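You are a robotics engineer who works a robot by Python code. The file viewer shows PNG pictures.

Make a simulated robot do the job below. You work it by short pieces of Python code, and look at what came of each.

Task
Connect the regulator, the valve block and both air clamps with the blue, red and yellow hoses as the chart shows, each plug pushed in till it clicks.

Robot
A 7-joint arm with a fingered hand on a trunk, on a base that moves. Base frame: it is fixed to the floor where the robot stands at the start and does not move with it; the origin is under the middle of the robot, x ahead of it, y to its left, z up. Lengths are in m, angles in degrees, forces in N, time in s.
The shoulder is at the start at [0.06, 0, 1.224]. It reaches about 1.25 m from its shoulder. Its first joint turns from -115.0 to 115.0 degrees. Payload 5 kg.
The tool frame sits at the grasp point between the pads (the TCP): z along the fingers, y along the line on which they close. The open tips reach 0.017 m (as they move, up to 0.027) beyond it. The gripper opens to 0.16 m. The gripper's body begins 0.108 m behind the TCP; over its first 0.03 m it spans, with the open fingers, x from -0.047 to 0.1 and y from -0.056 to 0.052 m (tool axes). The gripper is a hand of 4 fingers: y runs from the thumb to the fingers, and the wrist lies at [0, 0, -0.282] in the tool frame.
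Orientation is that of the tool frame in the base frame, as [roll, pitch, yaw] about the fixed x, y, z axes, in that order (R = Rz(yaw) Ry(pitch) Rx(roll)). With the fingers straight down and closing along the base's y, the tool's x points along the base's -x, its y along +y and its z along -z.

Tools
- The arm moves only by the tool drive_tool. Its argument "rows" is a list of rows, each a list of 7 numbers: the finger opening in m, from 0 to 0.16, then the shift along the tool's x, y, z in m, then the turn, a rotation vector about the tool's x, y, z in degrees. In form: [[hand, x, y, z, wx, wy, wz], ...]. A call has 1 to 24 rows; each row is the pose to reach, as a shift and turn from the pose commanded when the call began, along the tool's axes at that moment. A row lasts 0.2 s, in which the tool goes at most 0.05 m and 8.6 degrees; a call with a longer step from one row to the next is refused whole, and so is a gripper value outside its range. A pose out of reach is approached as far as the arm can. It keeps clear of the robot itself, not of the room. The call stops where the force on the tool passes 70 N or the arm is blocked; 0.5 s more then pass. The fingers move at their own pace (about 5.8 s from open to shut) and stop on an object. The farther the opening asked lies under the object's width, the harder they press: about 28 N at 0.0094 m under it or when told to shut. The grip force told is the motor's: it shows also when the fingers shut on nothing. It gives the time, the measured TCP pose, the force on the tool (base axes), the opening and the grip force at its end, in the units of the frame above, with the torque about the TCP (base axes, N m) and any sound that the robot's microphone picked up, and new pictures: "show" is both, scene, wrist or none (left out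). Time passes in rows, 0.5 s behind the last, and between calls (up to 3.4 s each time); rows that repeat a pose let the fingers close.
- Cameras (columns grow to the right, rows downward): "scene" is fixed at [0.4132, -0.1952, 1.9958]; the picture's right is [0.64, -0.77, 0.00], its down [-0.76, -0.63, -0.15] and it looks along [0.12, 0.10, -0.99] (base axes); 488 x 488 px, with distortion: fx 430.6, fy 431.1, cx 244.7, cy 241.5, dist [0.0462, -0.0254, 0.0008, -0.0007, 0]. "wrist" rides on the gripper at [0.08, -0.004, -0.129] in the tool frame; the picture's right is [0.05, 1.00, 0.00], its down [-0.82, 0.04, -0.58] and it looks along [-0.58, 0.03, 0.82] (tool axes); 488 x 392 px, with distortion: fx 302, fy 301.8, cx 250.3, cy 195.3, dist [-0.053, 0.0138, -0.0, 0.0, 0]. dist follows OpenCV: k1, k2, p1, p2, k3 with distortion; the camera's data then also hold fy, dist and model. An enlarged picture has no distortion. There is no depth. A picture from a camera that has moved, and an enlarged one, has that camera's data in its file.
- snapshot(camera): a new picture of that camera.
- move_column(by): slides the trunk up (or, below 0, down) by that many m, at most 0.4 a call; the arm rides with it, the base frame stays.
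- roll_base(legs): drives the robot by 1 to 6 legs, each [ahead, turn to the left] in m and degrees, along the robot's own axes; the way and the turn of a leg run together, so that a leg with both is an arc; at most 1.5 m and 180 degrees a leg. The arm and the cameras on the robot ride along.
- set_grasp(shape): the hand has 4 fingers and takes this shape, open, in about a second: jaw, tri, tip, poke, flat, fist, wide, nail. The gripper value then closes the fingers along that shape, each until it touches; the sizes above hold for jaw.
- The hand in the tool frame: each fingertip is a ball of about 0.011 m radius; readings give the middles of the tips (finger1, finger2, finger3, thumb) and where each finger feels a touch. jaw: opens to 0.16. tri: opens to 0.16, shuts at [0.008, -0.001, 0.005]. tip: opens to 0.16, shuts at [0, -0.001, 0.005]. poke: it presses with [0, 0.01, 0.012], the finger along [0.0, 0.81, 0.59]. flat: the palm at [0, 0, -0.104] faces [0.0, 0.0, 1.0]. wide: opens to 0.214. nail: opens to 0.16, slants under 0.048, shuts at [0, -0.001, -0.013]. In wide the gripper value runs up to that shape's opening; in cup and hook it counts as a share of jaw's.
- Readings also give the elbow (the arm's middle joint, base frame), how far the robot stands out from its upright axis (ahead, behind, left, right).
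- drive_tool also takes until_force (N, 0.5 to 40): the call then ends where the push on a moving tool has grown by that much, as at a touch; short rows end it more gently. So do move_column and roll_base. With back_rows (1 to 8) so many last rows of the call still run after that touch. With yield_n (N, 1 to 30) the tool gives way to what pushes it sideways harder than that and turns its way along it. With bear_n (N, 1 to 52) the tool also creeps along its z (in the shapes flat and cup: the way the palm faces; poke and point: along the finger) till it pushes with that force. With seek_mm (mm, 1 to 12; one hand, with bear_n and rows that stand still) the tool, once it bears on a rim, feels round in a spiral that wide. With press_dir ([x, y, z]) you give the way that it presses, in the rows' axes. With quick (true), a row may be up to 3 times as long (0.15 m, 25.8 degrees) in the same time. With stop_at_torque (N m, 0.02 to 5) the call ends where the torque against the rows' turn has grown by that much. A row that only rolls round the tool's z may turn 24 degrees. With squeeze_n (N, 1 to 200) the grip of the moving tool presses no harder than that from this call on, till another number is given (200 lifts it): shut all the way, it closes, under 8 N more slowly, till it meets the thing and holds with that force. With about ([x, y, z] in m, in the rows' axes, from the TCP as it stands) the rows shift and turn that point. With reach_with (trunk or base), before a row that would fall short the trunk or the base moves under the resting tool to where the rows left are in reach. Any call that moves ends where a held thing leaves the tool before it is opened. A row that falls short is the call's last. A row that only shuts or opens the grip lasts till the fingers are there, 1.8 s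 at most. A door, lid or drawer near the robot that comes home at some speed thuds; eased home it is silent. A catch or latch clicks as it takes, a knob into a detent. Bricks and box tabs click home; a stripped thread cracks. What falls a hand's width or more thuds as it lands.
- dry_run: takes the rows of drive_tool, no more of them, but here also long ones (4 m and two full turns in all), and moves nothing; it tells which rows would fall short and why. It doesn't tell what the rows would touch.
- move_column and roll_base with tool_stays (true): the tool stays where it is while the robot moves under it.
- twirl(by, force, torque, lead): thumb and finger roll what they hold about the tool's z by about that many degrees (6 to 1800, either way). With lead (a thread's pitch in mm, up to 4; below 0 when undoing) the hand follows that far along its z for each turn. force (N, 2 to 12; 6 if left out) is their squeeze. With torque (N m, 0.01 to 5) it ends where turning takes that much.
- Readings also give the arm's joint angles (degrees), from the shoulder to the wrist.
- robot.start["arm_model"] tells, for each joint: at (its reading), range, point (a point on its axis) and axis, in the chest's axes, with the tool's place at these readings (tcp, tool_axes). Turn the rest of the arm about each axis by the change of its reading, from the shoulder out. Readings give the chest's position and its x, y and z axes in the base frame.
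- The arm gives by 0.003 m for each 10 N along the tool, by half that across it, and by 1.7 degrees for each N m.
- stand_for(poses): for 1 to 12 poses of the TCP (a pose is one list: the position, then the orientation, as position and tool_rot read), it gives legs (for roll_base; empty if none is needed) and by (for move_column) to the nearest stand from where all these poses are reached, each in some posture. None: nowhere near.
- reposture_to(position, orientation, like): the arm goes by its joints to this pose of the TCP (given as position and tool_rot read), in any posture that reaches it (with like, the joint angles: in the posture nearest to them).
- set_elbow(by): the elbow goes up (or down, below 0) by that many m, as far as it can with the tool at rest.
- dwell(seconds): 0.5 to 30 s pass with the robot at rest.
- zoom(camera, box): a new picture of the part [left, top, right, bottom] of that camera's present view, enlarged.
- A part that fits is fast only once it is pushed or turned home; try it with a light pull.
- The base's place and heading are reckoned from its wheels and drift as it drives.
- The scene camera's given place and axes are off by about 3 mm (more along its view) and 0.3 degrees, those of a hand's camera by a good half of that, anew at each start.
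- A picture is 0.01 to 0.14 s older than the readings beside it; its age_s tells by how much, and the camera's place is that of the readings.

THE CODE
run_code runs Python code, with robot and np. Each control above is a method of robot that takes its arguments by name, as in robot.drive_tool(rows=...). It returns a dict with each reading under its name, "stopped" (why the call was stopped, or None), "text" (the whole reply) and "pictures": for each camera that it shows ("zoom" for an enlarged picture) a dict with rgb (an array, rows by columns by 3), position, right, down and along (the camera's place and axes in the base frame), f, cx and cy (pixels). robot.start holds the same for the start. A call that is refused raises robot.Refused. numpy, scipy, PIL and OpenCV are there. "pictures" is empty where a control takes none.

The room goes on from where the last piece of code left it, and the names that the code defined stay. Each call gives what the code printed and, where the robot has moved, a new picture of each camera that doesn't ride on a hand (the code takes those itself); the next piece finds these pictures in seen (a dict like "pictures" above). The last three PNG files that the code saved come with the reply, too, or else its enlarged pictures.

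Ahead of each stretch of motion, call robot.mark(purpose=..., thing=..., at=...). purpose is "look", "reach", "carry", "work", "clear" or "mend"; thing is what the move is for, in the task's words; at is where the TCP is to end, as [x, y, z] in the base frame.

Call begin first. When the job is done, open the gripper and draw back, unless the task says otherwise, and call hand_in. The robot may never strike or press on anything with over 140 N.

Request:
begin()

```text
The code runs in /workdir/runs/start0.
time_s: 0.0
position: [0.2681, -0.4668, 1.2289]
tool_rot: [-180.0, -0.1, 179.9]
wrist_force: [0.7, -0.3, 0.1]
ft_torque: [-0.02, 0.01, 0.0]
opening: 0.1598
grasp_force: 0.0
shape: jaw
fingertips: [[0.0291, 0.09, 0.007], [0.0007, 0.0903, 0.0063], [-0.0305, 0.0903, 0.0074], [0.0003, -0.0925, 0.0038]]
joint angles: [97.3, 7.3, 34.1, 115.4, -4.8, 58.7, -151.0]
elbow: [0.0719, -0.1023, 1.7167]
trunk travel left (down, up): [-0.579, 0.411]
robot x, y, heading: [0.0011, 0.0003, 0.2]
stands out: [0.332, 0.31, 0.35, 0.575]
chest position: [-0.0007, -0.0006, 1.2247]
chest axes: [[1.0, 0.0, 0.0], [0.0, 1.0, 0.0001], [0.0, -0.0001, 1.0]]
at 0 s; pictures: scene
```

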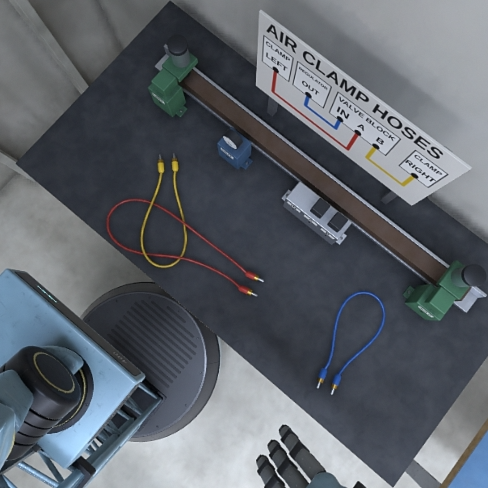

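```python
import json
from PIL import Image
s=robot.start
for k,v in s.items():
    if k not in('pictures','text'): print(k,v)
print({k:(v if k!='rgb' else v.shape) for k,v in s['pictures']['scene'].items()})
print(s['pictures'].keys())
for b in ([240,0,480,240],[130,20,270,190],[270,160,370,260]):
    r=robot.zoom(camera='scene',box=b)
    print({k:(v if k!='rgb' else v.shape) for k,v in r['pictures']['zoom'].items()})
```

```text
stopped None
time_s 0.0
position [0.2681, -0.4668, 1.2289]
tool_rot [-180.0, -0.1, 179.9]
wrist_force [0.7, -0.3, 0.1]
ft_torque [-0.02, 0.01, 0.0]
opening 0.1598
grasp_force 0.0
shape jaw
fingertips [[0.0291, 0.09, 0.007], [0.0007, 0.0903, 0.0063], [-0.0305, 0.0903, 0.0074], [0.0003, -0.0925, 0.0038]]
joint angles [97.3, 7.3, 34.1, 115.4, -4.8, 58.7, -151.0]
elbow [0.0719, -0.1023, 1.7167]
trunk travel left (down, up) [-0.579, 0.411]
robot x, y, heading [0.0011, 0.0003, 0.2]
stands out [0.332, 0.31, 0.35, 0.575]
chest position [-0.0007, -0.0006, 1.2247]
chest axes [[1.0, 0.0, 0.0], [0.0, 1.0, 0.0001], [0.0, -0.0001, 1.0]]
arm_model {'at': [97.35, 7.27, 34.07, 115.42, -4.8, 58.65, -151.02], 'range': [[-112.0, 112.0], [-18.0, 155.0], [-147.0, 147.0], [2.0, 147.0], [-164.0, 164.0], [-115.0, 115.0], [-172.0, 172.0]], 'point': [[0.06, 0.0001, -0.0999], [0.06, 0.0001, 0.0001], [0.0576, -0.0187, 0.1486], [0.0714, -0.1008, 0.4908], [0.1401, -0.2323, 0.4508], [0.2698, -0.4663, 0.2878], [0.2698, -0.4663, 0.2178]], 'axis': [[0.0, -0.0001, -1.0], [0.9918, -0.1279, 0.0], [-0.0162, -0.1253, 0.992], [0.8926, 0.4452, 0.0708], [0.4139, -0.747, -0.5203], [0.8745, 0.4849, -0.0006], [-0.0006, -0.0002, -1.0]], 'slides': [False, False, False, False, False, False, False], 'tcp': [0.2696, -0.4664, 0.006], 'tool_axes': [[-1.0, -0.0004, 0.0006], [-0.0004, 1.0, -0.0002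], [-0.0006, -0.0002, -1.0]]}
{'position': array([ 0.4132, -0.1952,  1.9958]), 'right': array([ 0.6351, -0.7724,  0.    ]), 'down': array([-0.7633, -0.6276, -0.1535]), 'along': array([ 0.1185,  0.0975, -0.9882]), 'f': 430.6, 'cx': 244.7, 'cy': 241.5, 'fy': 431.1, 'dist': array([ 0.0462, -0.0254,  0.0008, -0.0007,  0.    ]), 'model': 'radial', 'age_s': 0.099, 'rgb': (488, 488, 3)}
dict_keys(['scene', 'wrist'])
{'position': array([ 0.4132, -0.1952,  1.9958]), 'right': array([ 0.6351, -0.7724,  0.    ]), 'down': array([-0.7633, -0.6276, -0.1535]), 'along': array([ 0.1185,  0.0975, -0.9882]), 'f': 884.5, 'cx': 9.5, 'cy': 490.6, 'age_s': 0.099, 'rgb': (488, 488, 3)}
{'position': array([ 0.4132, -0.1952,  1.9958]), 'right': array([ 0.6351, -0.7724,  0.    ]), 'down': array([-0.7633, -0.6276, -0.1535]), 'along': array([ 0.1185,  0.0975, -0.9882]), 'f': 1251.2, 'cx': 373.0, 'cy': 637.0, 'age_s': 0.099, 'rgb': (488, 488, 3)}
{'position': array([ 0.4132, -0.1952,  1.9958]), 'right': array([ 0.6351, -0.7724,  0.    ]), 'down': array([-0.7633, -0.6276, -0.1535]), 'along': array([ 0.1185,  0.0975, -0.9882]), 'f': 2106.2, 'cx': -123.4, 'cy': 397.4, 'age_s': 0.099, 'rgb': (488, 488, 3)}
at 0 s; pictures: 002_zoom.png, 003_zoom.png, 004_zoom.png
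```

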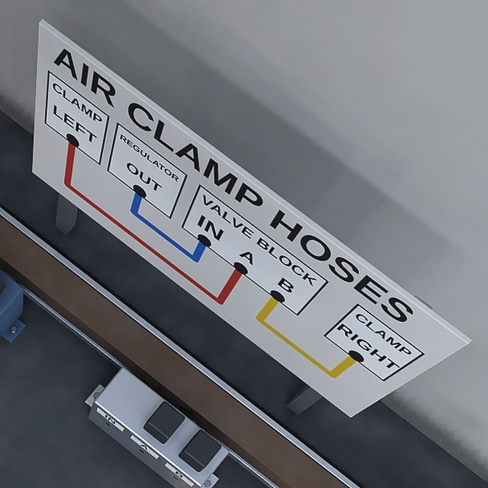

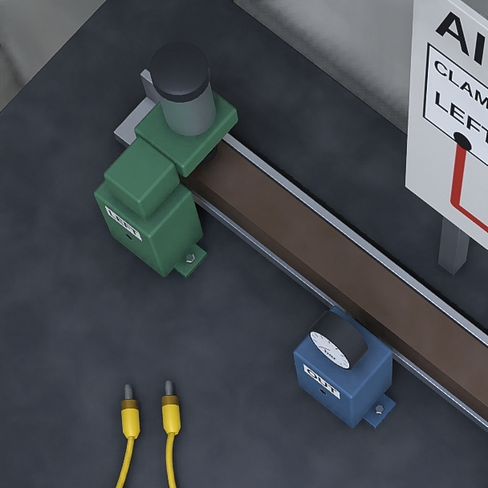

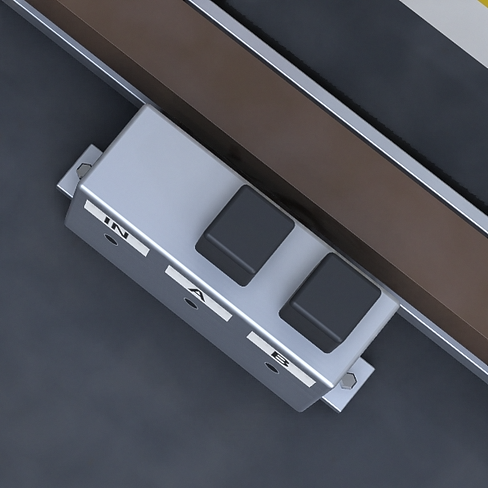

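```python
Z={}
def zm(name,box,cam='scene'):
    r=robot.zoom(camera=cam,box=box); Z[name]=r['pictures']['zoom']; return Z[name]
def save(names,fn,sc=1):
    ims=[Z[n]['rgb'] if isinstance(n,str) else n for n in names]
    h=max(i.shape[0] for i in ims)
    im=np.hstack([np.pad(i,((0,h-i.shape[0]),(0,0),(0,0))) for i in ims]).astype(np.uint8)
    im=Image.fromarray(im); im=im.resize((int(im.width*sc),int(im.height*sc)),Image.LANCZOS); im.save(fn)
zm('yp',[128,125,208,205]); zm('rp',[210,245,290,325]); zm('bp',[290,335,370,415]); zm('right',[400,250,488,338])
zm('hoses',[90,130,290,330])
save(['yp','rp'],'a.png',1.5); save(['bp','right'],'b.png',1.5); save(['hoses',s['pictures']['wrist']['rgb']],'c.png',1.5)
print({k:(v if k!='rgb' else v.shape) for k,v in s['pictures']['wrist'].items()})
```

```text
{'position': array([ 0.1897, -0.4695,  1.36  ]), 'right': array([-0.0516,  0.9986,  0.0012]), 'down': array([0.816 , 0.0414, 0.5765]), 'along': array([ 0.5757,  0.0308, -0.8171]), 'f': 302.0, 'cx': 250.3, 'cy': 195.3, 'fy': 301.8, 'dist': array([-0.053 ,  0.0138, -0.    ,  0.    ,  0.    ]), 'model': 'radial', 'age_s': 0.125, 'rgb': (392, 488, 3)}
at 0 s; pictures: a.png, b.png, c.png
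```

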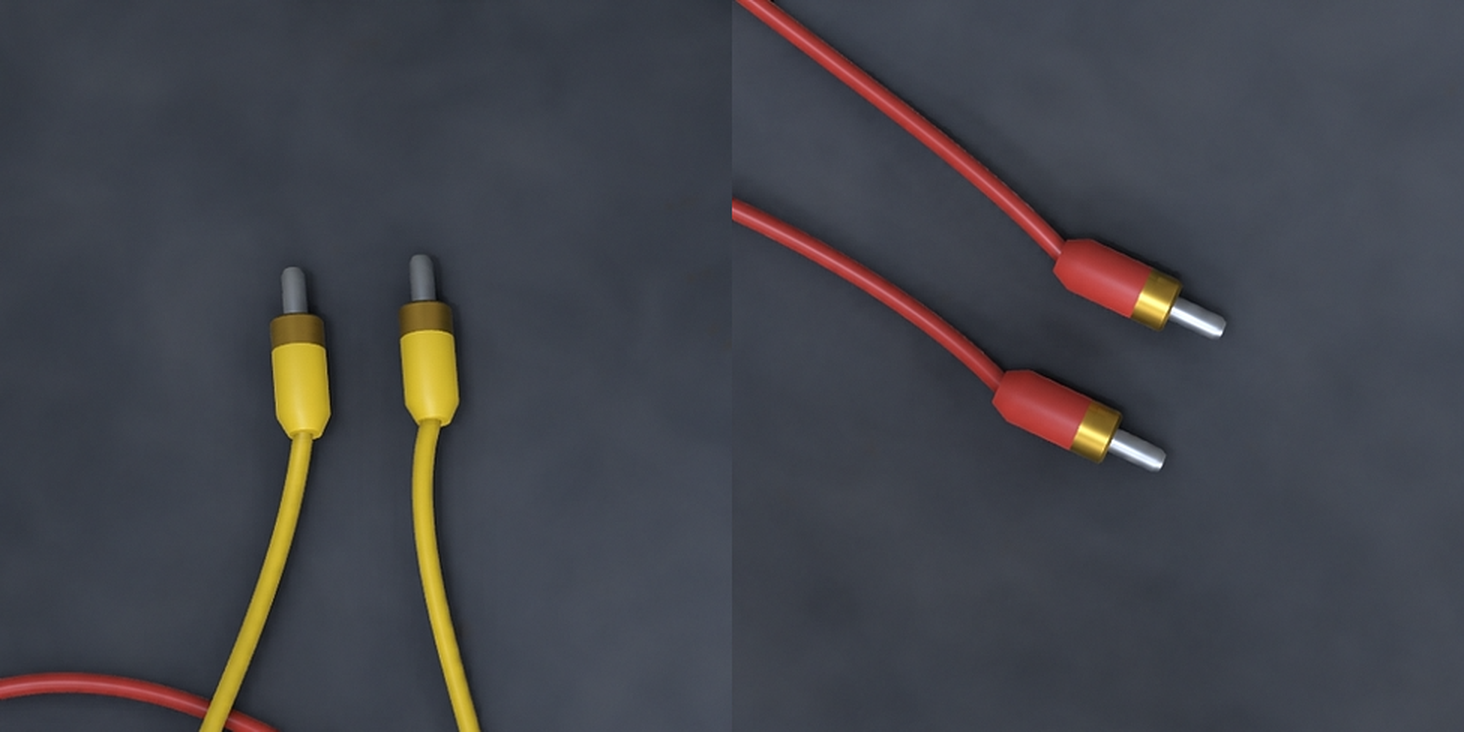

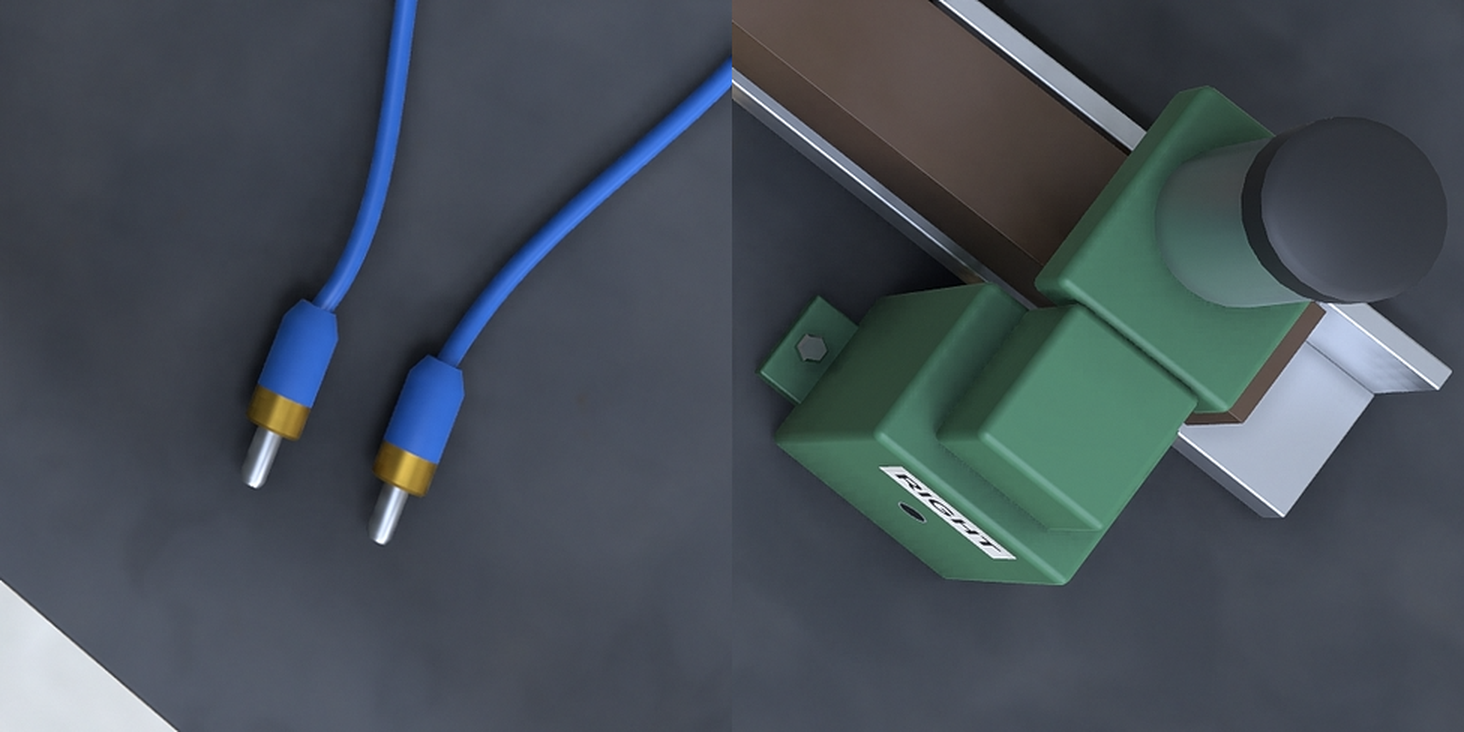

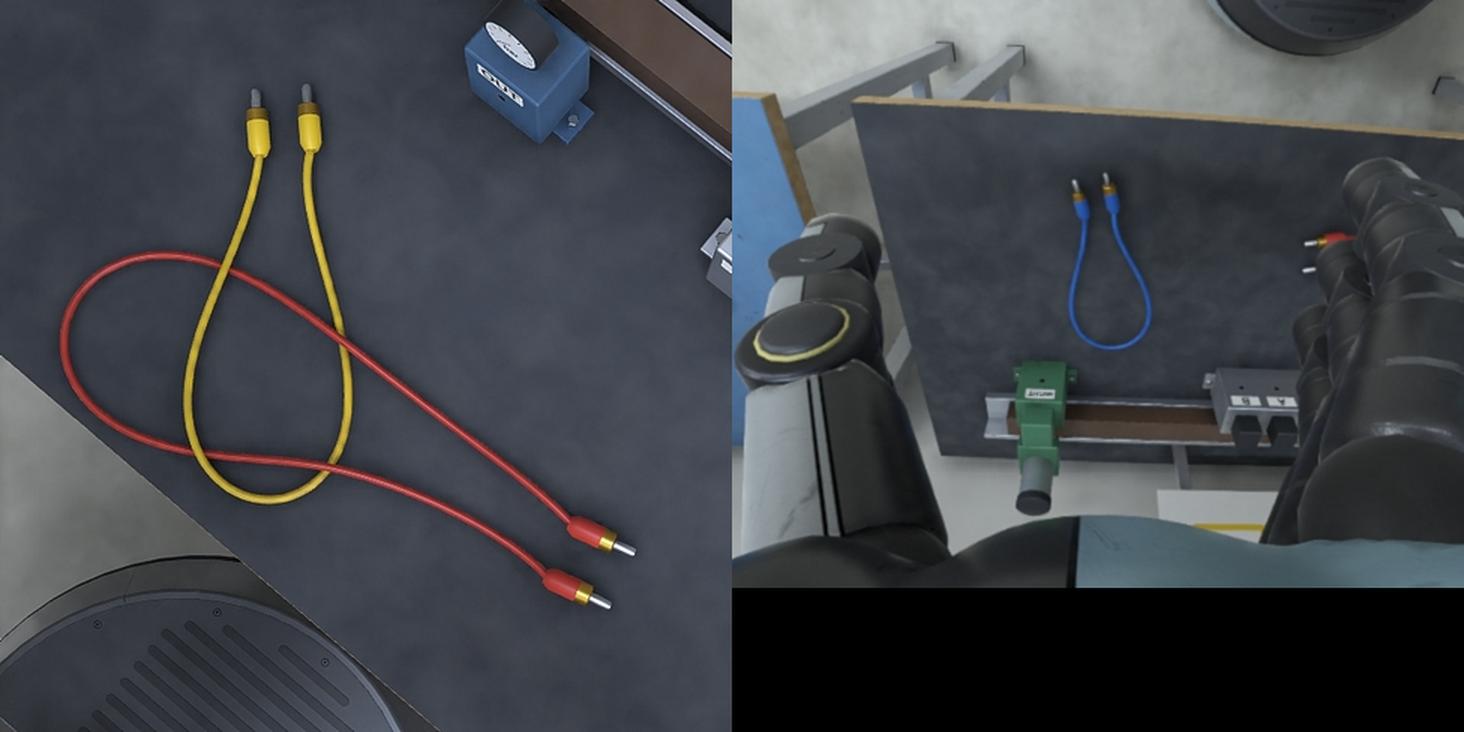

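```python
zm('wbp',[205,100,275,170],'wrist'); zm('wright',[170,228,240,298],'wrist'); zm('wvalve',[308,228,388,308],'wrist')
zm('x1',[130,185,200,255]); zm('x2',[130,220,200,290])
for n in('wbp','wright','wvalve'): print({k:(v if k!='rgb' else v.shape) for k,v in Z[n].items()})
save(['wbp','bp'],'a.png',1.5); save(['wright','wvalve'],'b.png',1.5); save(['x1','x2'],'c.png',1.5)
```

```text
{'position': array([ 0.1897, -0.4695,  1.36  ]), 'right': array([-0.0516,  0.9986,  0.0012]), 'down': array([0.816 , 0.0414, 0.5765]), 'along': array([ 0.5757,  0.0308, -0.8171]), 'f': 1673.9, 'cx': 301.4, 'cy': 532.0, 'age_s': 0.125, 'rgb': (392, 488, 3)}
{'position': array([ 0.1897, -0.4695,  1.36  ]), 'right': array([-0.0516,  0.9986,  0.0012]), 'down': array([0.816 , 0.0414, 0.5765]), 'along': array([ 0.5757,  0.0308, -0.8171]), 'f': 1665.8, 'cx': 496.1, 'cy': -180.7, 'age_s': 0.125, 'rgb': (392, 488, 3)}
{'position': array([ 0.1897, -0.4695,  1.36  ]), 'right': array([-0.0516,  0.9986,  0.0012]), 'down': array([0.816 , 0.0414, 0.5765]), 'along': array([ 0.5757,  0.0308, -0.8171]), 'f': 1444.8, 'cx': -229.7, 'cy': -157.2, 'age_s': 0.125, 'rgb': (392, 488, 3)}
at 0 s; pictures: a.png, b.png, c.png
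```

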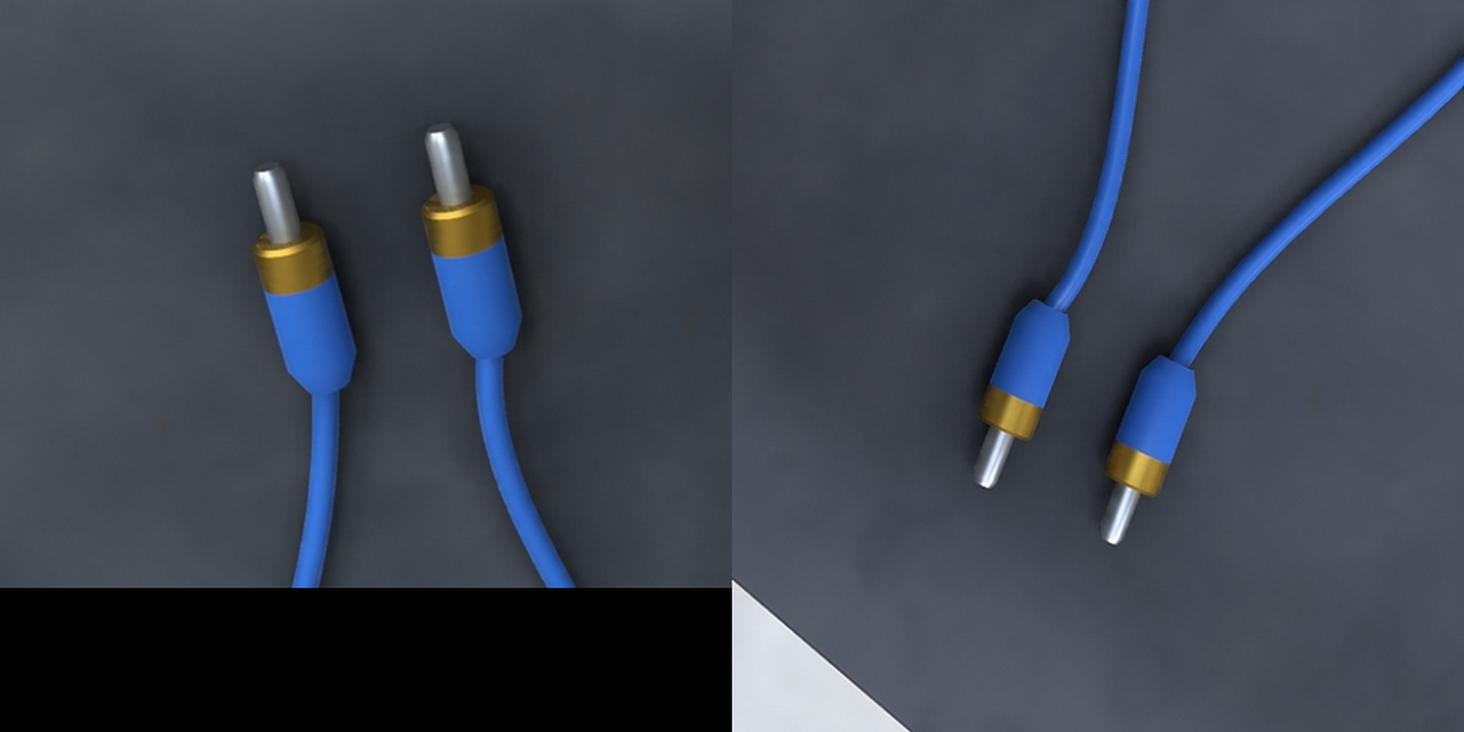

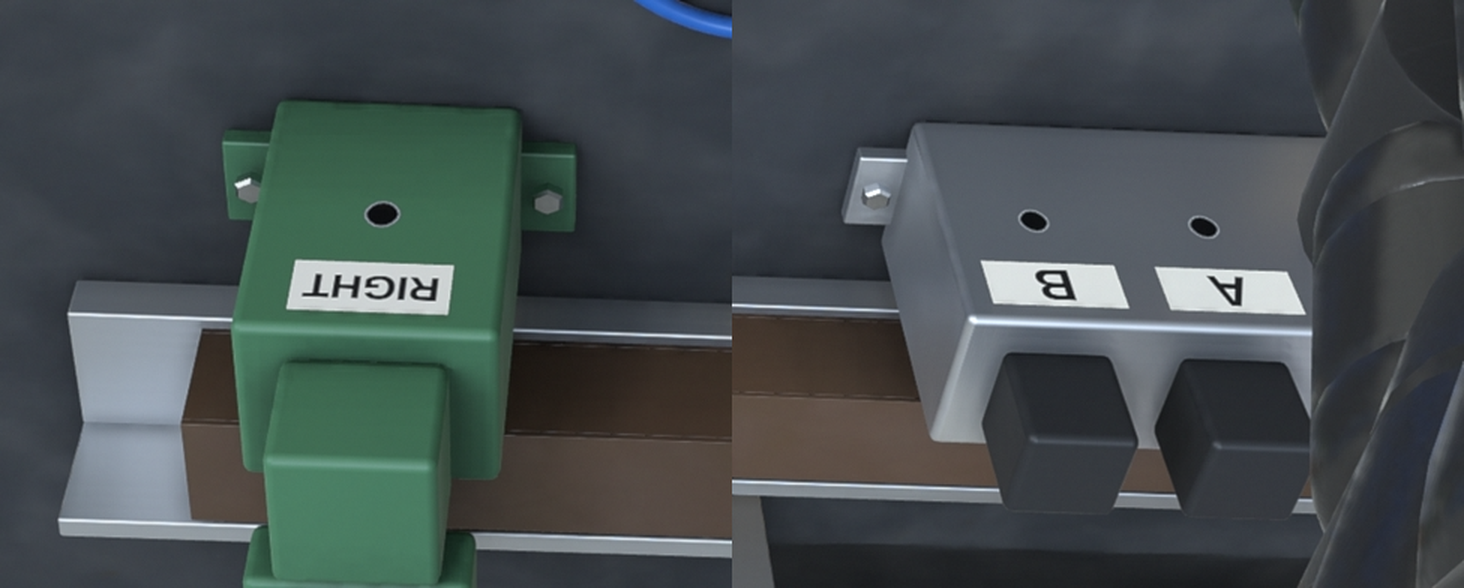

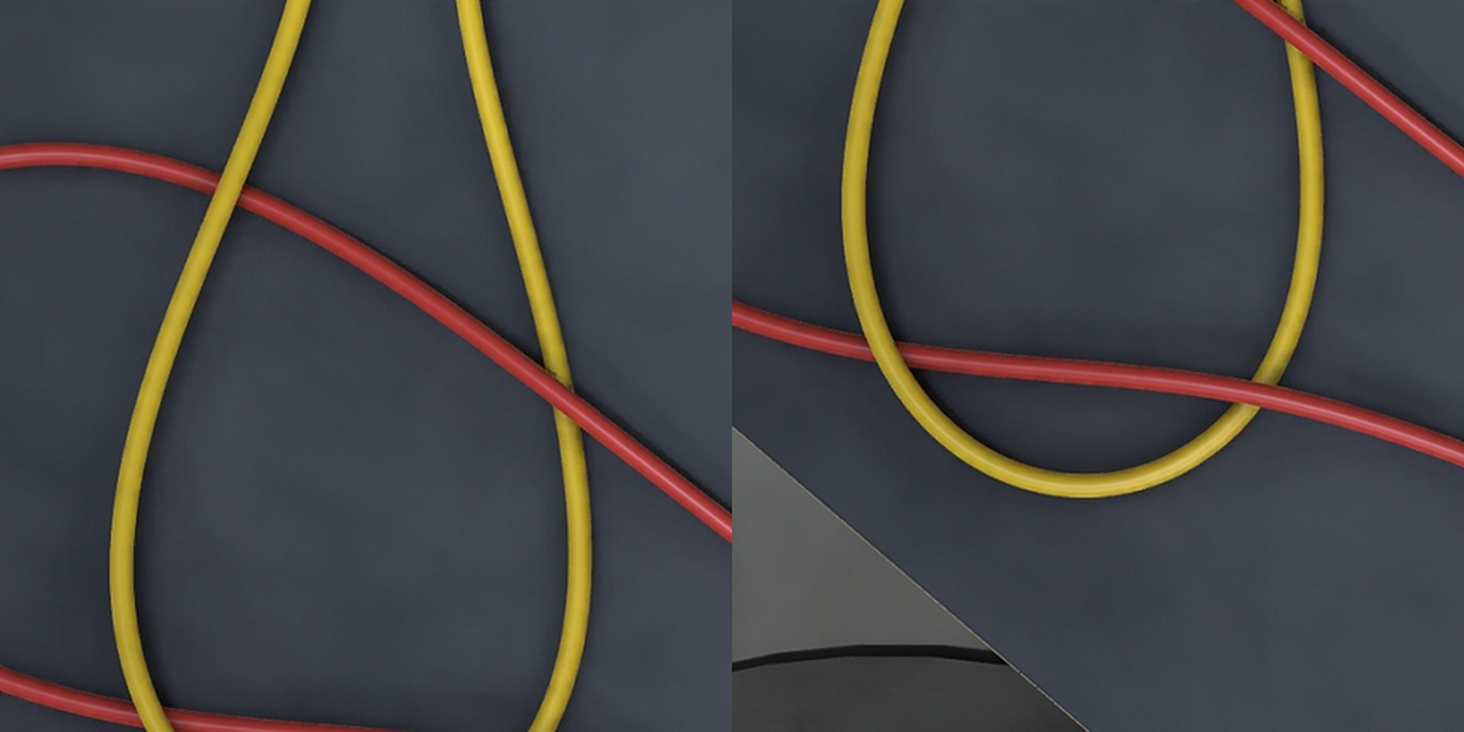

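```python
import cv2
from scipy.spatial.transform import Rotation as Rot
np.set_printoptions(precision=4,suppress=True,linewidth=150)
def ray(p,uv):
    uv=np.array(uv,float)
    if 'dist' in p:
        K=np.array([[p['f'],0,p['cx']],[0,p['fy'],p['cy']],[0,0,1]])
        x,y=cv2.undistortPoints(uv.reshape(1,1,2),K,np.array(p['dist'],float)).ravel()
    else: x,y=(uv[0]-p['cx'])/p['f'],(uv[1]-p['cy'])/p['f']
    d=x*np.array(p['right'])+y*np.array(p['down'])+np.array(p['along'])
    return np.array(p['position'],float),d/np.linalg.norm(d)
def proj(p,X):
    d=np.array(X,float)-p['position']; x=d@p['right']/(d@p['along']); y=d@p['down']/(d@p['along'])
    if 'dist' in p:
        k1,k2,p1,p2,k3=p['dist']; r2=x*x+y*y; g=1+k1*r2+k2*r2*r2
        x,y=x*g+2*p1*x*y+p2*(r2+2*x*x),y*g+p1*(r2+2*y*y)+2*p2*x*y
        return np.array([p['f']*x+p['cx'],p['fy']*y+p['cy']]).T
    return np.array([p['f']*x+p['cx'],p['f']*y+p['cy']]).T
def tri(*rs):
    A=np.zeros((3,3));b=np.zeros(3)
    for o,d in rs:
        M=np.eye(3)-np.outer(d,d);A+=M;b+=M@o
    X=np.linalg.solve(A,b)
    return X,np.array([np.linalg.norm(np.cross(X-o,d)) for o,d in rs])
def onz(p,uv,z):
    o,d=ray(p,uv); return o+d*(z-o[2])/d[2]
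def q(u,v,i=0,sc=1.5): return ((u+.5)/sc-.5-488*i,(v+.5)/sc-.5)
print('blue tipR',tri(ray(Z['wbp'],q(267,167)),ray(Z['bp'],q(1110,543,1))))
print('blue tipL',tri(ray(Z['wbp'],q(439,128)),ray(Z['bp'],q(983,486,1))))
print('RIGHT',tri(ray(Z['wright'],q(382,214)),ray(Z['right'],q(912,512,1))))
zm('valve',[275,172,355,252]); zm('reg',[195,110,275,190]); zm('left',[130,45,210,125])
save(['valve','reg'],'a.png',1.5); save(['left'],'b.png',1.5)
```

```text
blue tipR (array([ 0.3871, -0.4986,  0.8542]), array([0.0012, 0.0012]))
blue tipL (array([ 0.3769, -0.4626,  0.8538]), array([0.0008, 0.0008]))
RIGHT (array([ 0.6917, -0.5427,  0.8833]), array([0.0016, 0.0016]))
at 0 s; pictures: a.png, b.png
```

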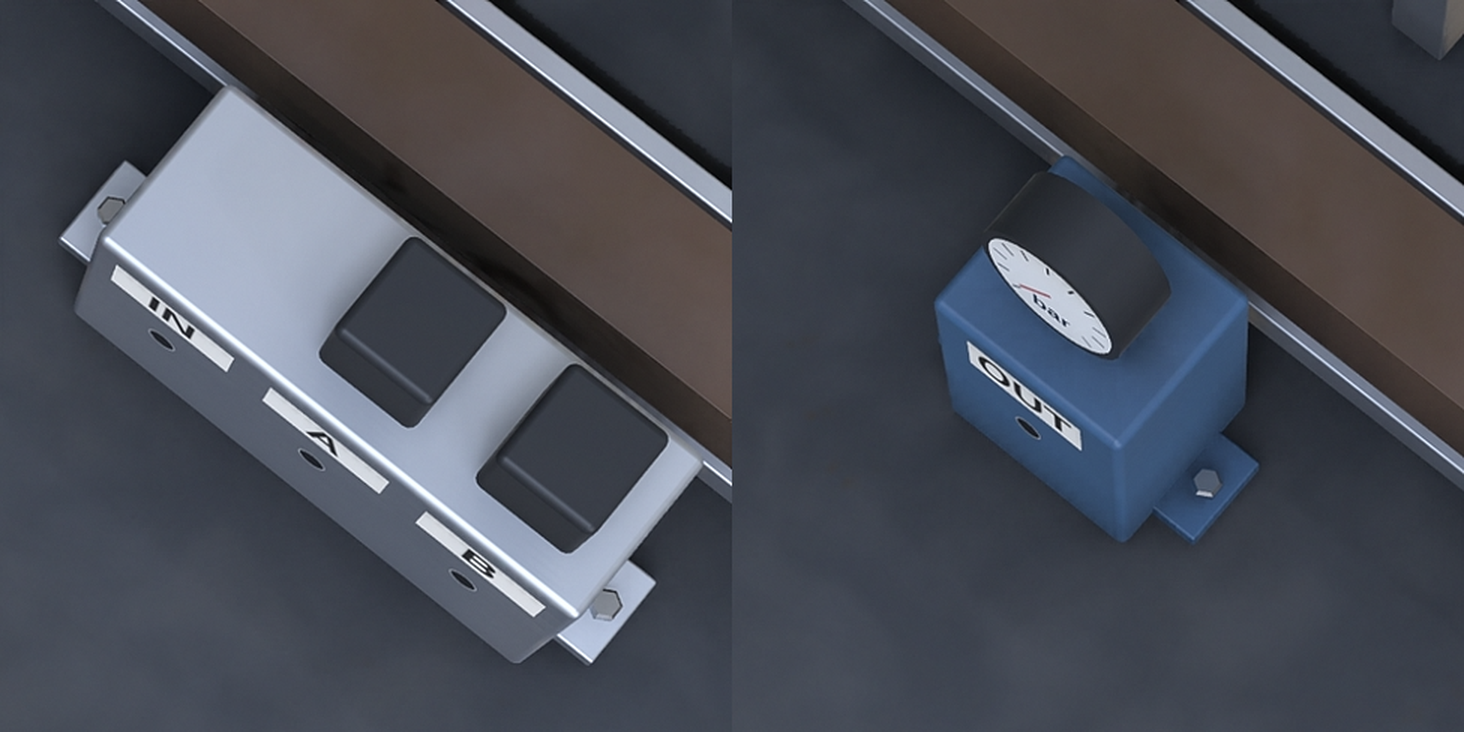

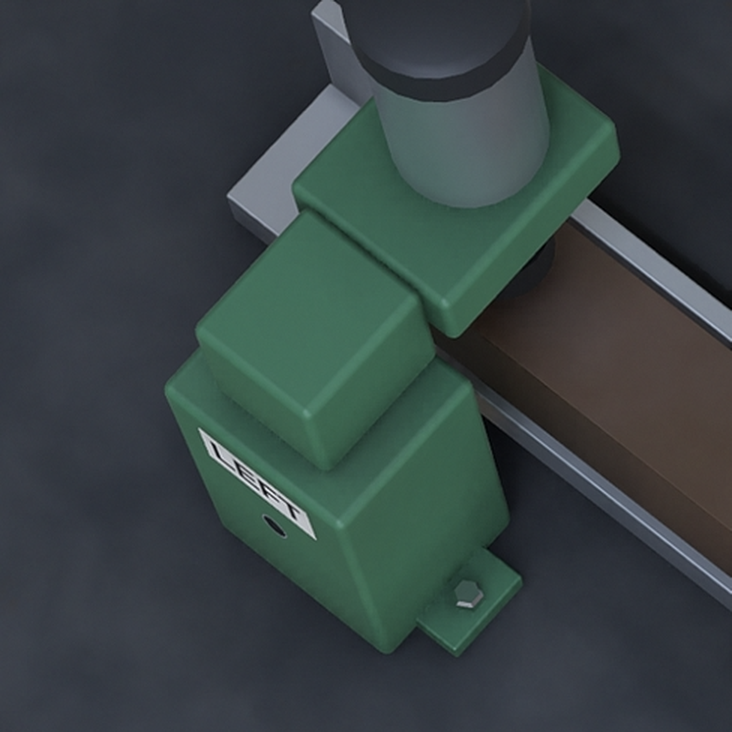

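```python
print('B',tri(ray(Z['wvalve'],q(1033,220,1)),ray(Z['valve'],q(462,579))))
print('A',tri(ray(Z['wvalve'],q(1204,227,1)),ray(Z['valve'],q(312,459))))
print('valve bottom corner',tri(ray(Z['wvalve'],q(917,124,1)),ray(Z['valve'],q(516,662))))
print('valve top corner',tri(ray(Z['wvalve'],q(972,321,1)),ray(Z['valve'],q(577,616))))
print('right bottom corner',tri(ray(Z['wright'],q(519,110)),ray(Z['right'],q(777,441,1))))
print('right top corner',tri(ray(Z['wright'],q(510,332)),ray(Z['right'],q(881,438,1))))
print('right top2 corner',tri(ray(Z['wright'],q(440,463)),ray(Z['right'],q(985,436,1))))
zh=0.885
for n,p,uv in(('IN','valve',q(161,339)),('A','valve',q(312,459)),('B','valve',q(462,579)),('OUT','reg',q(1028,428,1)),('LEFT','left',q(274,526)),('RIGHT','right',q(912,512,1))):
    print(n,onz(Z[p],uv,zh))
zp=0.85
pl={'Y1':('yp',q(292,267),q(303,435)),'Y2':('yp',q(421,254),q(432,423)),'R1':('rp',q(1225,328,1),q(1059,254,1)),'R2':('rp',q(1164,461,1),q(997,385,1)),'BL':('bp',q(252,487),q(320,305)),'BR':('bp',q(378,543),q(445,361))}
for n,(p,a,b) in pl.items():
    A=onz(Z[p],a,zp);B=onz(Z[p],b,zp);d=A-B
    print(n,'tip',A,'rear',B,'len',np.linalg.norm(d),'heading',np.degrees(np.arctan2(d[1],d[0])))
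print('width',np.linalg.norm(onz(Z['yp'],q(273,380),zp)-onz(Z['yp'],q(329,377),zp)))
print('pin w',np.linalg.norm(onz(Z['yp'],q(282,295),zp)-onz(Z['yp'],q(306,294),zp)))
sc=s['pictures']['scene']
for uv in((17,163),(171,2),(394,486)): print('table',onz(sc,uv,.84))
hp=Z['hoses']
red=[(570,522),(500,460),(420,395),(340,335),(280,293),(220,265),(160,255),(110,265),(75,300),(64,350),(80,400),(120,430),(195,452),(260,460),(333,468),(400,490),(480,525),(545,575)]
yel=[(260,155),(250,205),(220,275),(197,340),(187,400),(197,455),(230,490),(270,500),(310,487),(340,445),(348,390),(340,330),(320,250),(307,190),(311,152)]
blu=[(325,369),(331,355),(335,330),(340,308),(352,295),(365,292),(379,299),(384,313),(380,330),(365,349),(349,362),(339,375)]
RED=np.array([onz(hp,q(*u),.845) for u in red]);YEL=np.array([onz(hp,q(*u),.845) for u in yel]);BLU=np.array([onz(sc,u,.845) for u in blu])
for H in(RED,YEL,BLU): print(np.linalg.norm(np.diff(H,axis=0),axis=1).sum())
def topview(p=None,z=.845,fn='top.png',res=0.001):
    if p is None: p=robot.snapshot(camera='scene')['pictures']['scene']
    xs=np.arange(.9,.2,-res); ys=np.arange(.65,-.75,-res)
    X,Y=np.meshgrid(xs,ys,indexing='ij')
    uv=proj(p,np.stack([X.ravel(),Y.ravel(),np.full(X.size,z)],1)).reshape(*X.shape,2).astype(np.float32)
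    im=cv2.remap(p['rgb'],uv[...,0],uv[...,1],cv2.INTER_CUBIC).copy()
    for x in np.arange(.3,.9,.1):
        r=int(round((.9-x)/res)); cv2.line(im,(0,r),(15,r),(255,255,0)); cv2.putText(im,'%.1f'%x,(16,r+4),0,.4,(255,255,0))
        for y in np.arange(-.7,.61,.1): cv2.circle(im,(int(round((.65-y)/res)),r),1,(255,255,255),-1)
    for y in np.arange(-.7,.61,.1):
        c=int(round((.65-y)/res)); cv2.putText(im,'%.1f'%y,(c-12,im.shape[0]-5),0,.4,(255,0,0))
    Image.fromarray(im).save(fn)
topview(sc)
```

```text
B (array([ 0.6939, -0.2379,  0.8811]), array([0.0004, 0.0004]))
A (array([ 0.694 , -0.183 ,  0.8815]), array([0.0005, 0.0005]))
valve bottom corner (array([ 0.6947, -0.2668,  0.8392]), array([0.0008, 0.0008]))
valve top corner (array([ 0.6953, -0.2667,  0.9222]), array([0.0008, 0.0008]))
right bottom corner (array([ 0.6929, -0.5094,  0.8405]), array([0.0023, 0.0023]))
right top corner (array([ 0.6923, -0.5076,  0.9239]), array([0.0043, 0.0043]))
right top2 corner (array([ 0.7035, -0.5216,  0.9564]), array([0.0032, 0.0032]))
IN [ 0.6935 -0.1281  0.885 ]
A [ 0.6934 -0.1835  0.885 ]
B [ 0.6932 -0.2381  0.885 ]
OUT [0.6944 0.0964 0.885 ]
LEFT [0.6955 0.3364 0.885 ]
RIGHT [ 0.6917 -0.5439  0.885 ]
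Y1 tip [0.5904 0.2546 0.85  ] rear [0.5528 0.2174 0.85  ] len 0.0529758268864886 heading 44.72901702674904
Y2 tip [0.6183 0.2272 0.85  ] rear [0.5802 0.1899 0.85  ] len 0.053319257042589746 heading 44.421641858745865
R1 tip [ 0.5016 -0.1883  0.85  ] rear [ 0.4876 -0.1375  0.85  ] len 0.052679936477740406 heading -74.6190522718532
R2 tip [ 0.4607 -0.1988  0.85  ] rear [ 0.4469 -0.1477  0.85  ] len 0.05291113268125713 heading -74.92934856938642
BL tip [ 0.3771 -0.4646  0.85  ] rear [ 0.4279 -0.4491  0.85  ] len 0.05305308523987017 heading -163.07956637302433
BR tip [ 0.3876 -0.5008  0.85  ] rear [ 0.4381 -0.4854  0.85  ] len 0.05283099623482148 heading -163.07800120872545
width 0.01686541093059763
pin w 0.007250765534778247
table [0.3222 0.5435 0.84  ]
table [0.9637 0.5371 0.84  ]
table [ 0.3158 -0.7513  0.84  ]
0.8971264213930705
0.5977261275752199
0.5267979139176958
at 0 s; pictures: top.png
```

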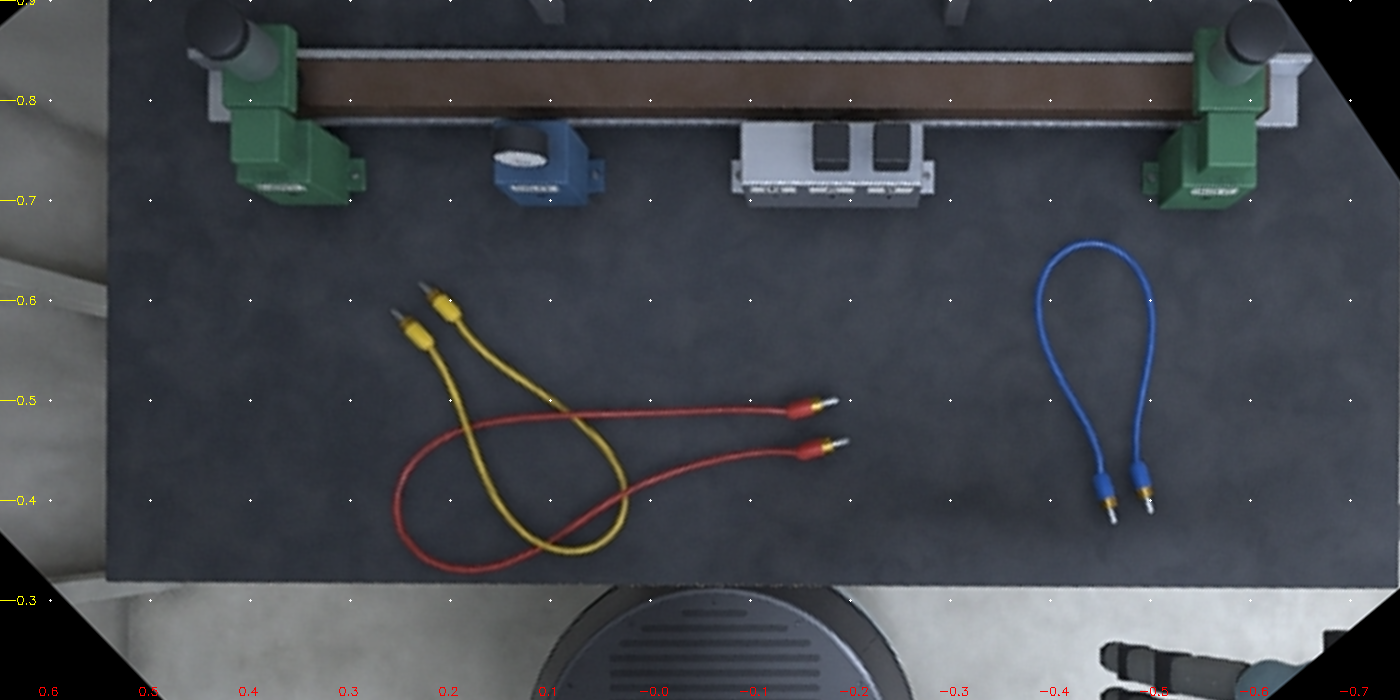

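```python
robot.mark(purpose='reach',thing='red hose plug',at=[0.492,-0.154,0.857])
r=robot.set_grasp(shape='tip'); print(r['text'])
w=robot.snapshot(camera='wrist')['pictures']['wrist']; print({k:v for k,v in w.items() if k!='rgb'})
zm('hand',[230,388,330,488])
save([w['rgb'],'hand'],'a.png',1.5)
```

```text
time_s: 0.9
position: [0.2681, -0.4668, 1.2289]
tool_rot: [-180.0, -0.1, 179.9]
wrist_force: [-0.2, -0.1, -0.6]
ft_torque: [0.01, 0.01, 0.0]
opening: 0.1598
grasp_force: 0.1
shape: tip
fingertips: [[0.0302, 0.1242, -0.0132], [0.0007, 0.0903, 0.0063], [-0.0306, 0.1244, -0.0144], [0.0003, -0.0927, 0.004]]
joint angles: [97.4, 7.3, 34.1, 115.4, -4.8, 58.7, -151.0]
elbow: [0.0719, -0.1023, 1.7167]
trunk travel left (down, up): [-0.579, 0.411]
robot x, y, heading: [0.0011, 0.0003, 0.2]
stands out: [0.332, 0.31, 0.35, 0.575]
chest position: [-0.0007, -0.0006, 1.2247]
chest axes: [[1.0, 0.0, 0.0], [0.0, 1.0, 0.0001], [0.0, -0.0001, 1.0]]
{'position': array([ 0.1898, -0.4695,  1.36  ]), 'right': array([-0.0516,  0.9986,  0.0014]), 'down': array([0.816 , 0.0413, 0.5765]), 'along': array([ 0.5757,  0.0309, -0.8171]), 'f': 302.0, 'cx': 250.3, 'cy': 195.3, 'fy': 301.8, 'dist': array([-0.053 ,  0.0138, -0.    ,  0.    ,  0.    ]), 'model': 'radial', 'age_s': 0.095}
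at 1 s; pictures: scene, a.png
```

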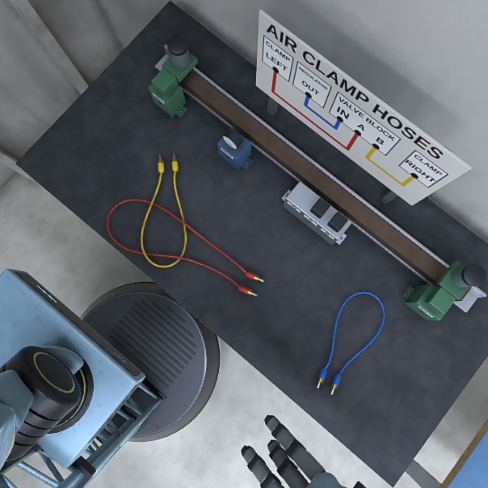

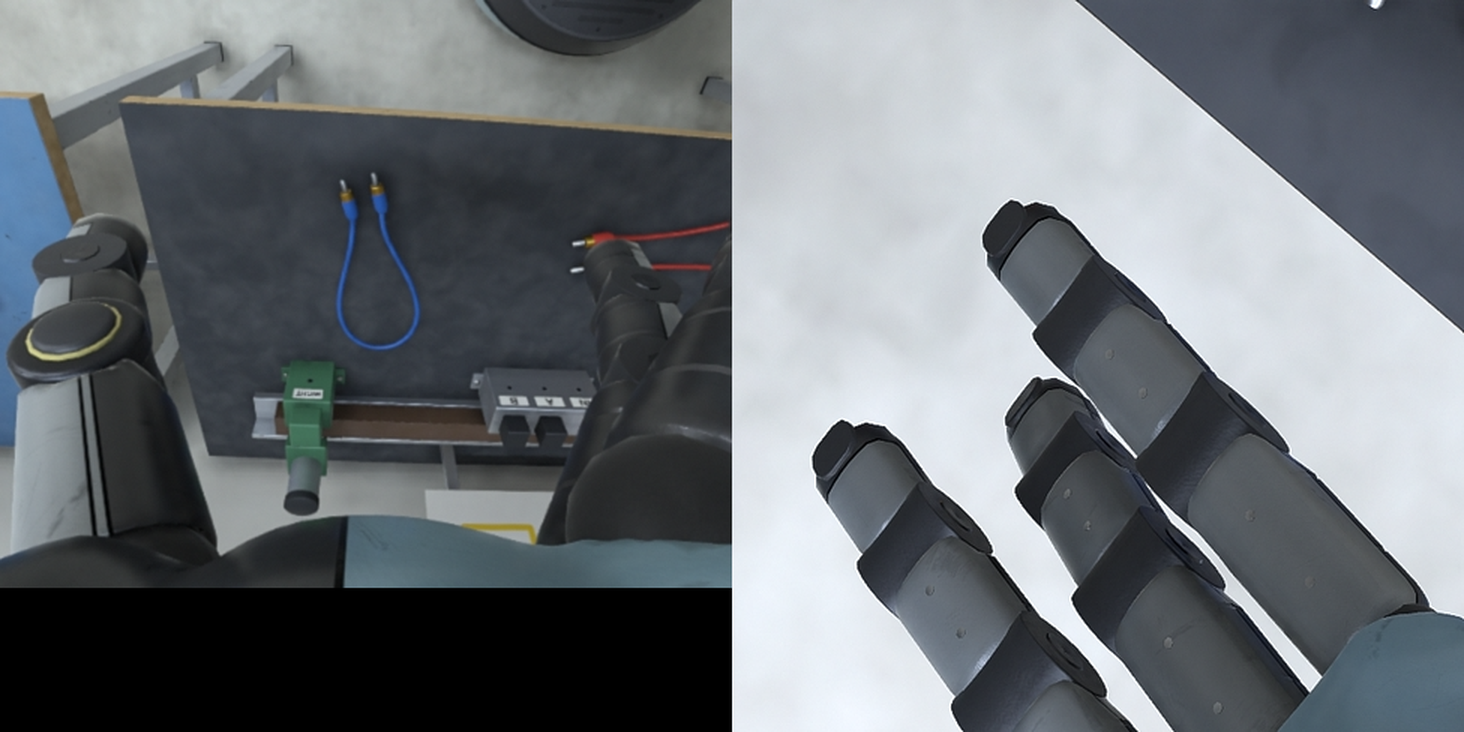

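```python
from scipy.spatial.transform import Slerp
from scipy.interpolate import PchipInterpolator, CubicSpline
AM=s['arm_model']
def fk(qd,chest=None):
    R=np.eye(3);t=np.zeros(3)
    for a,p,q0,q1 in zip(AM['axis'],AM['point'],AM['at'],qd):
        a=np.array(a)/np.linalg.norm(a);p=np.array(p);Ri=Rot.from_rotvec(a*np.radians(q1-q0)).as_matrix()
        t=t+R@(p-Ri@p);R=R@Ri
    return R@np.array(AM['tcp'])+t+(0 if chest is None else np.array(chest)),R@np.array(AM['tool_axes']).T
def RT(psi,phi=20,rho=3,pit=0):
    # heading of the plug, tilt of the fingers, roll round the plug, pit: nose up
    R0=np.array([[-1,0,0],[0,1,0],[0,0,-1.]])
    return (Rot.from_euler('z',psi,degrees=True)*Rot.from_euler('y',-pit,degrees=True)*Rot.from_euler('x',rho,degrees=True)*Rot.from_euler('y',-phi,degrees=True)).as_matrix()@R0
PIN=np.array([0,-0.001,0.005])
def meas(r): return np.array(r['position']),Rot.from_euler('xyz',r['tool_rot'],degrees=True).as_matrix()
class St: pass
S=St(); S.p=np.array([0.2695,-0.4664,1.2303]); S.R=RT(0,0,0); S.g=0.16; S.r=r; LOG=[]
def torows(poses,gs):
    return [[float(g)]+list(map(float,S.R.T@(p-S.p)))+list(map(float,Rot.from_matrix(S.R.T@R).as_rotvec(degrees=True))) for (p,R),g in zip(poses,gs)]
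def path(wps,v=0.042,w=7.5,n=None,ramp=3):
    P=np.array([S.p]+[x[0] for x in wps]);Rs=Rot.from_matrix([S.R]+[x[1] for x in wps])
    d=np.maximum(np.linalg.norm(np.diff(P,axis=0),axis=1)/v,np.degrees((Rs[:-1].inv()*Rs[1:]).magnitude())/w)+1e-6
    T=np.r_[0,np.cumsum(d)]; f=PchipInterpolator(T,P); sl=Slerp(T,Rs)
    tt=np.linspace(0,T[-1],600);pp=f(tt);rr=sl(tt)
    c=np.r_[0,np.cumsum(np.maximum(np.linalg.norm(np.diff(pp,axis=0),axis=1)/v,np.degrees((rr[:-1].inv()*rr[1:]).magnitude())/w)+1e-9)]
    def prof(n): k=np.arange(n)+.5; return np.minimum(1,np.minimum(k,n-k)/ramp)
    m=1
    while prof(m).sum()<c[-1]: m+=1
    m=max(m,n or 0); u=np.cumsum(prof(m));u=u/u[-1]*c[-1]
    t=np.clip(np.interp(u,c,tt),0,T[-1])
    return list(zip(f(t),sl(t).as_matrix()))
def brief(r):
    p,R=meas(r)
    print('t',r['time_s'],'stopped',r['stopped'],'| pos',p,'err mm',(p-S.p)*1e3,'rot err',Rot.from_matrix(R@S.R.T).as_rotvec(degrees=True).round(2),'| F',r['wrist_force'],'T',r['ft_torque'],'open',r['opening'],'grip',r['grasp_force'])
    print('   joints',r['joint angles'],'tips',r['fingertips'][1],r['fingertips'][3],'fk err',(fk(r['joint angles'],r['chest position'])[0]-S.p)*1e3)
    known={'stopped','time_s','position','tool_rot','wrist_force','ft_torque','opening','grasp_force','shape','fingertips','joint angles','elbow','trunk travel left (down, up)','robot x, y, heading','stands out','chest position','chest axes','text','pictures'}
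    ex={k:v for k,v in r.items() if k not in known}
    if ex: print('   ',ex)
def run(poses,g=None,**kw):
    g=S.g if g is None else g
    gs=list(g) if np.ndim(g) else [g]*len(poses)
    assert len(poses)<=24,len(poses)
    r=robot.drive_tool(rows=torows(poses,gs),**kw)
    S.g=gs[-1];S.r=r
    if r['stopped'] or 'bear_n' in kw or 'yield_n' in kw: S.p,S.R=meas(r)
    else: S.p,S.R=poses[-1][0].copy(),poses[-1][1].copy()
    LOG.append((S.p.copy(),S.R.copy(),r)); brief(r); return r
def dry(poses):
    print(len(poses),'rows:',robot.dry_run(rows=torows(poses,[S.g]*len(poses)))['text'])
def unit(psi): return np.array([np.cos(np.radians(psi)),np.sin(np.radians(psi)),0])
psi=-74.7; G=np.array([0.5016,-0.1883,0.851])-0.036*unit(psi); Rg=RT(psi)
pre=G-Rg@PIN+np.array([0,0,0.05])
P=path([(np.array([0.43,-0.22,1.03]),RT(-58,16,2)),(pre,Rg)],n=24)
print(G,pre); dry(P)
def eul(R): return list(Rot.from_matrix(R).as_euler('xyz',degrees=True))
print(robot.stand_for(poses=[list(pre)+eul(Rg),[.67,.336,.888]+eul(RT(0)),[.67,-.543,.888]+eul(RT(0)),[.42,-.49,.855]+eul(RT(-163)),[.59,.2,.855]+eul(RT(45)),[.5,-.5,.95]+eul(RT(-80)),[.4,0,1.05]+eul(RT(-40)),[.55,0,.855]+eul(RT(95))])['text'])
```

```text
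[ 0.4921 -0.1536  0.851 ] [ 0.4924 -0.1517  0.9057]
24 rows: every row is in reach
fingertips at the last pose, as now bent (base frame): [[0.603, -0.087, 0.914], [0.58, -0.13, 0.903], [0.617, -0.142, 0.935], [0.403, -0.178, 0.897]]
legs: []
by: -0.2
at 1 s; pictures: scene
```

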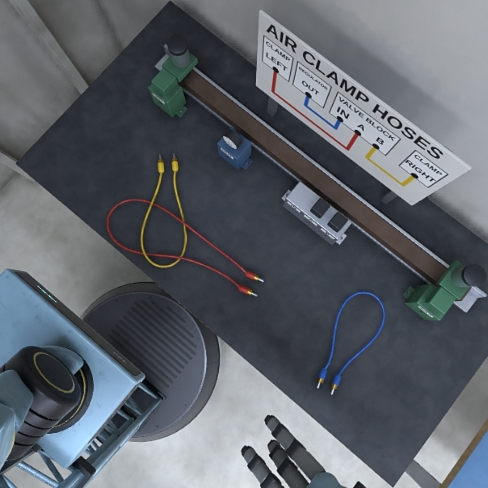

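```python
from scipy.optimize import least_squares
LO=np.array(AM['range'])[:,0];HI=np.array(AM['range'])[:,1]
def ik(p,R,q0,chest):
    def f(q):
        a,B=fk(q,chest); return np.r_[(a-p)*1e3,Rot.from_matrix(B@R.T).as_rotvec(degrees=True)*3,(q-q0)*0.01]
    o=least_squares(f,np.clip(q0,LO+.1,HI-.1),bounds=(LO,HI)); return o.x,np.linalg.norm(o.fun[:6])
for p,ps in ((pre,-75),([.67,.336,.888],0),([.67,-.543,.888],0),([.42,-.49,.855],-163),([.59,.2,.855],45),([.5,-.5,.95],-80),([.4,0,1.05],-40),([.45,0,1.05],-40),([.45,0,1.0],-40),([.42,0,0.97],-60),([.5,0,1.0],0),([.5,0,1.2],0),([.55,0,.855],95)):
    al=np.degrees(np.arctan2(p[1],p[0]-.06)); q0=np.array([-al,10,0,110,0,50,al-ps-90.])
    print(p,ps,ik(np.array(p),RT(ps),q0,[0,0,1.2247]), robot.stand_for(poses=[list(p)+eul(RT(ps))])['text'].replace('\n',' '))
```

```text
[ 0.4924 -0.1517  0.9057] -75 (array([  31.272 ,   35.1187,   24.4095,  141.0927, -101.2972,   30.72  ,   72.8108]), np.float64(0.02190928783320026)) legs: [] by: 0.0
[0.67, 0.336, 0.888] 0 (array([-42.28  ,  44.6896, -12.7341, 111.7981,   0.7929,   5.9714, -55.6662]), np.float64(0.003145702353393331)) legs: [] by: 0.0
[0.67, -0.543, 0.888] 0 (array([  57.3533,   55.5055,   15.3137,   86.0805,    9.298 ,   28.7483, -146.969 ]), np.float64(0.0023208168751076407)) legs: [] by: 0.0
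[0.42, -0.49, 0.855] -163 (array([ 32.1765,  50.2439, -16.5205, 106.7426, -11.6566,  32.1963,  40.079 ]), np.float64(0.0027044175367329708)) legs: [] by: 0.0
[0.59, 0.2, 0.855] 45 (array([   2.0665,   43.9742,   18.7507,  128.1756,   -8.1601,   -5.6397, -116.2947]), np.float64(0.004440696278684285)) legs: [] by: 0.0
[0.5, -0.5, 0.95] -80 (array([ 32.2897,  36.9268, -15.3913, 116.7271,  -2.0201,   9.4462, -50.7912]), np.float64(0.0035938530591604046)) legs: [] by: 0.0
[0.4, 0, 1.05] -40 (array([-55.3378,   7.383 , -46.4082, 147.    , -18.0405,  25.7309, -22.6697]), np.float64(42.1124248609166)) legs: [] by: -0.2
[0.45, 0, 1.05] -40 (array([-31.8371,   7.1349, -23.4046, 147.    , -33.1762,  18.8336,  -9.264 ]), np.float64(17.27532561037028)) legs: [] by: -0.1
[0.45, 0, 1.0] -40 (array([-26.0426,  15.4171, -17.7173, 147.    , -42.8035,  12.7606,   1.9765]), np.float64(22.587233479314772)) legs: [[-0.075, 0.0]] by: 0.0
[0.42, 0, 0.97] -60 (array([-32.4271,  21.4863, -19.5777, 147.    , -45.2354,  16.2737,  29.8157]), np.float64(24.890374062344144)) legs: [[-0.075, 0.0]] by: 0.0
[0.5, 0, 1.0] 0 (array([ 13.8713,  15.9012,  12.3913, 147.    , -22.889 ,  -0.8238, -69.0748]), np.float64(5.907441198220407)) legs: [] by: -0.1
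[0.5, 0, 1.2] 0 (array([ -0.9321,  -9.415 ,  -2.9688, 138.9302,   5.9751,  30.6998, -96.165 ]), np.float64(0.002102119086424201)) legs: [] by: 0.0
[0.55, 0, 0.855] 95 (array([  42.7593,   51.7682,   38.0429,  123.5249,  -27.9929,   24.2193, -172.    ]), np.float64(0.005931671533219016)) legs: [] by: 0.0
at 1 s; pictures: scene
```

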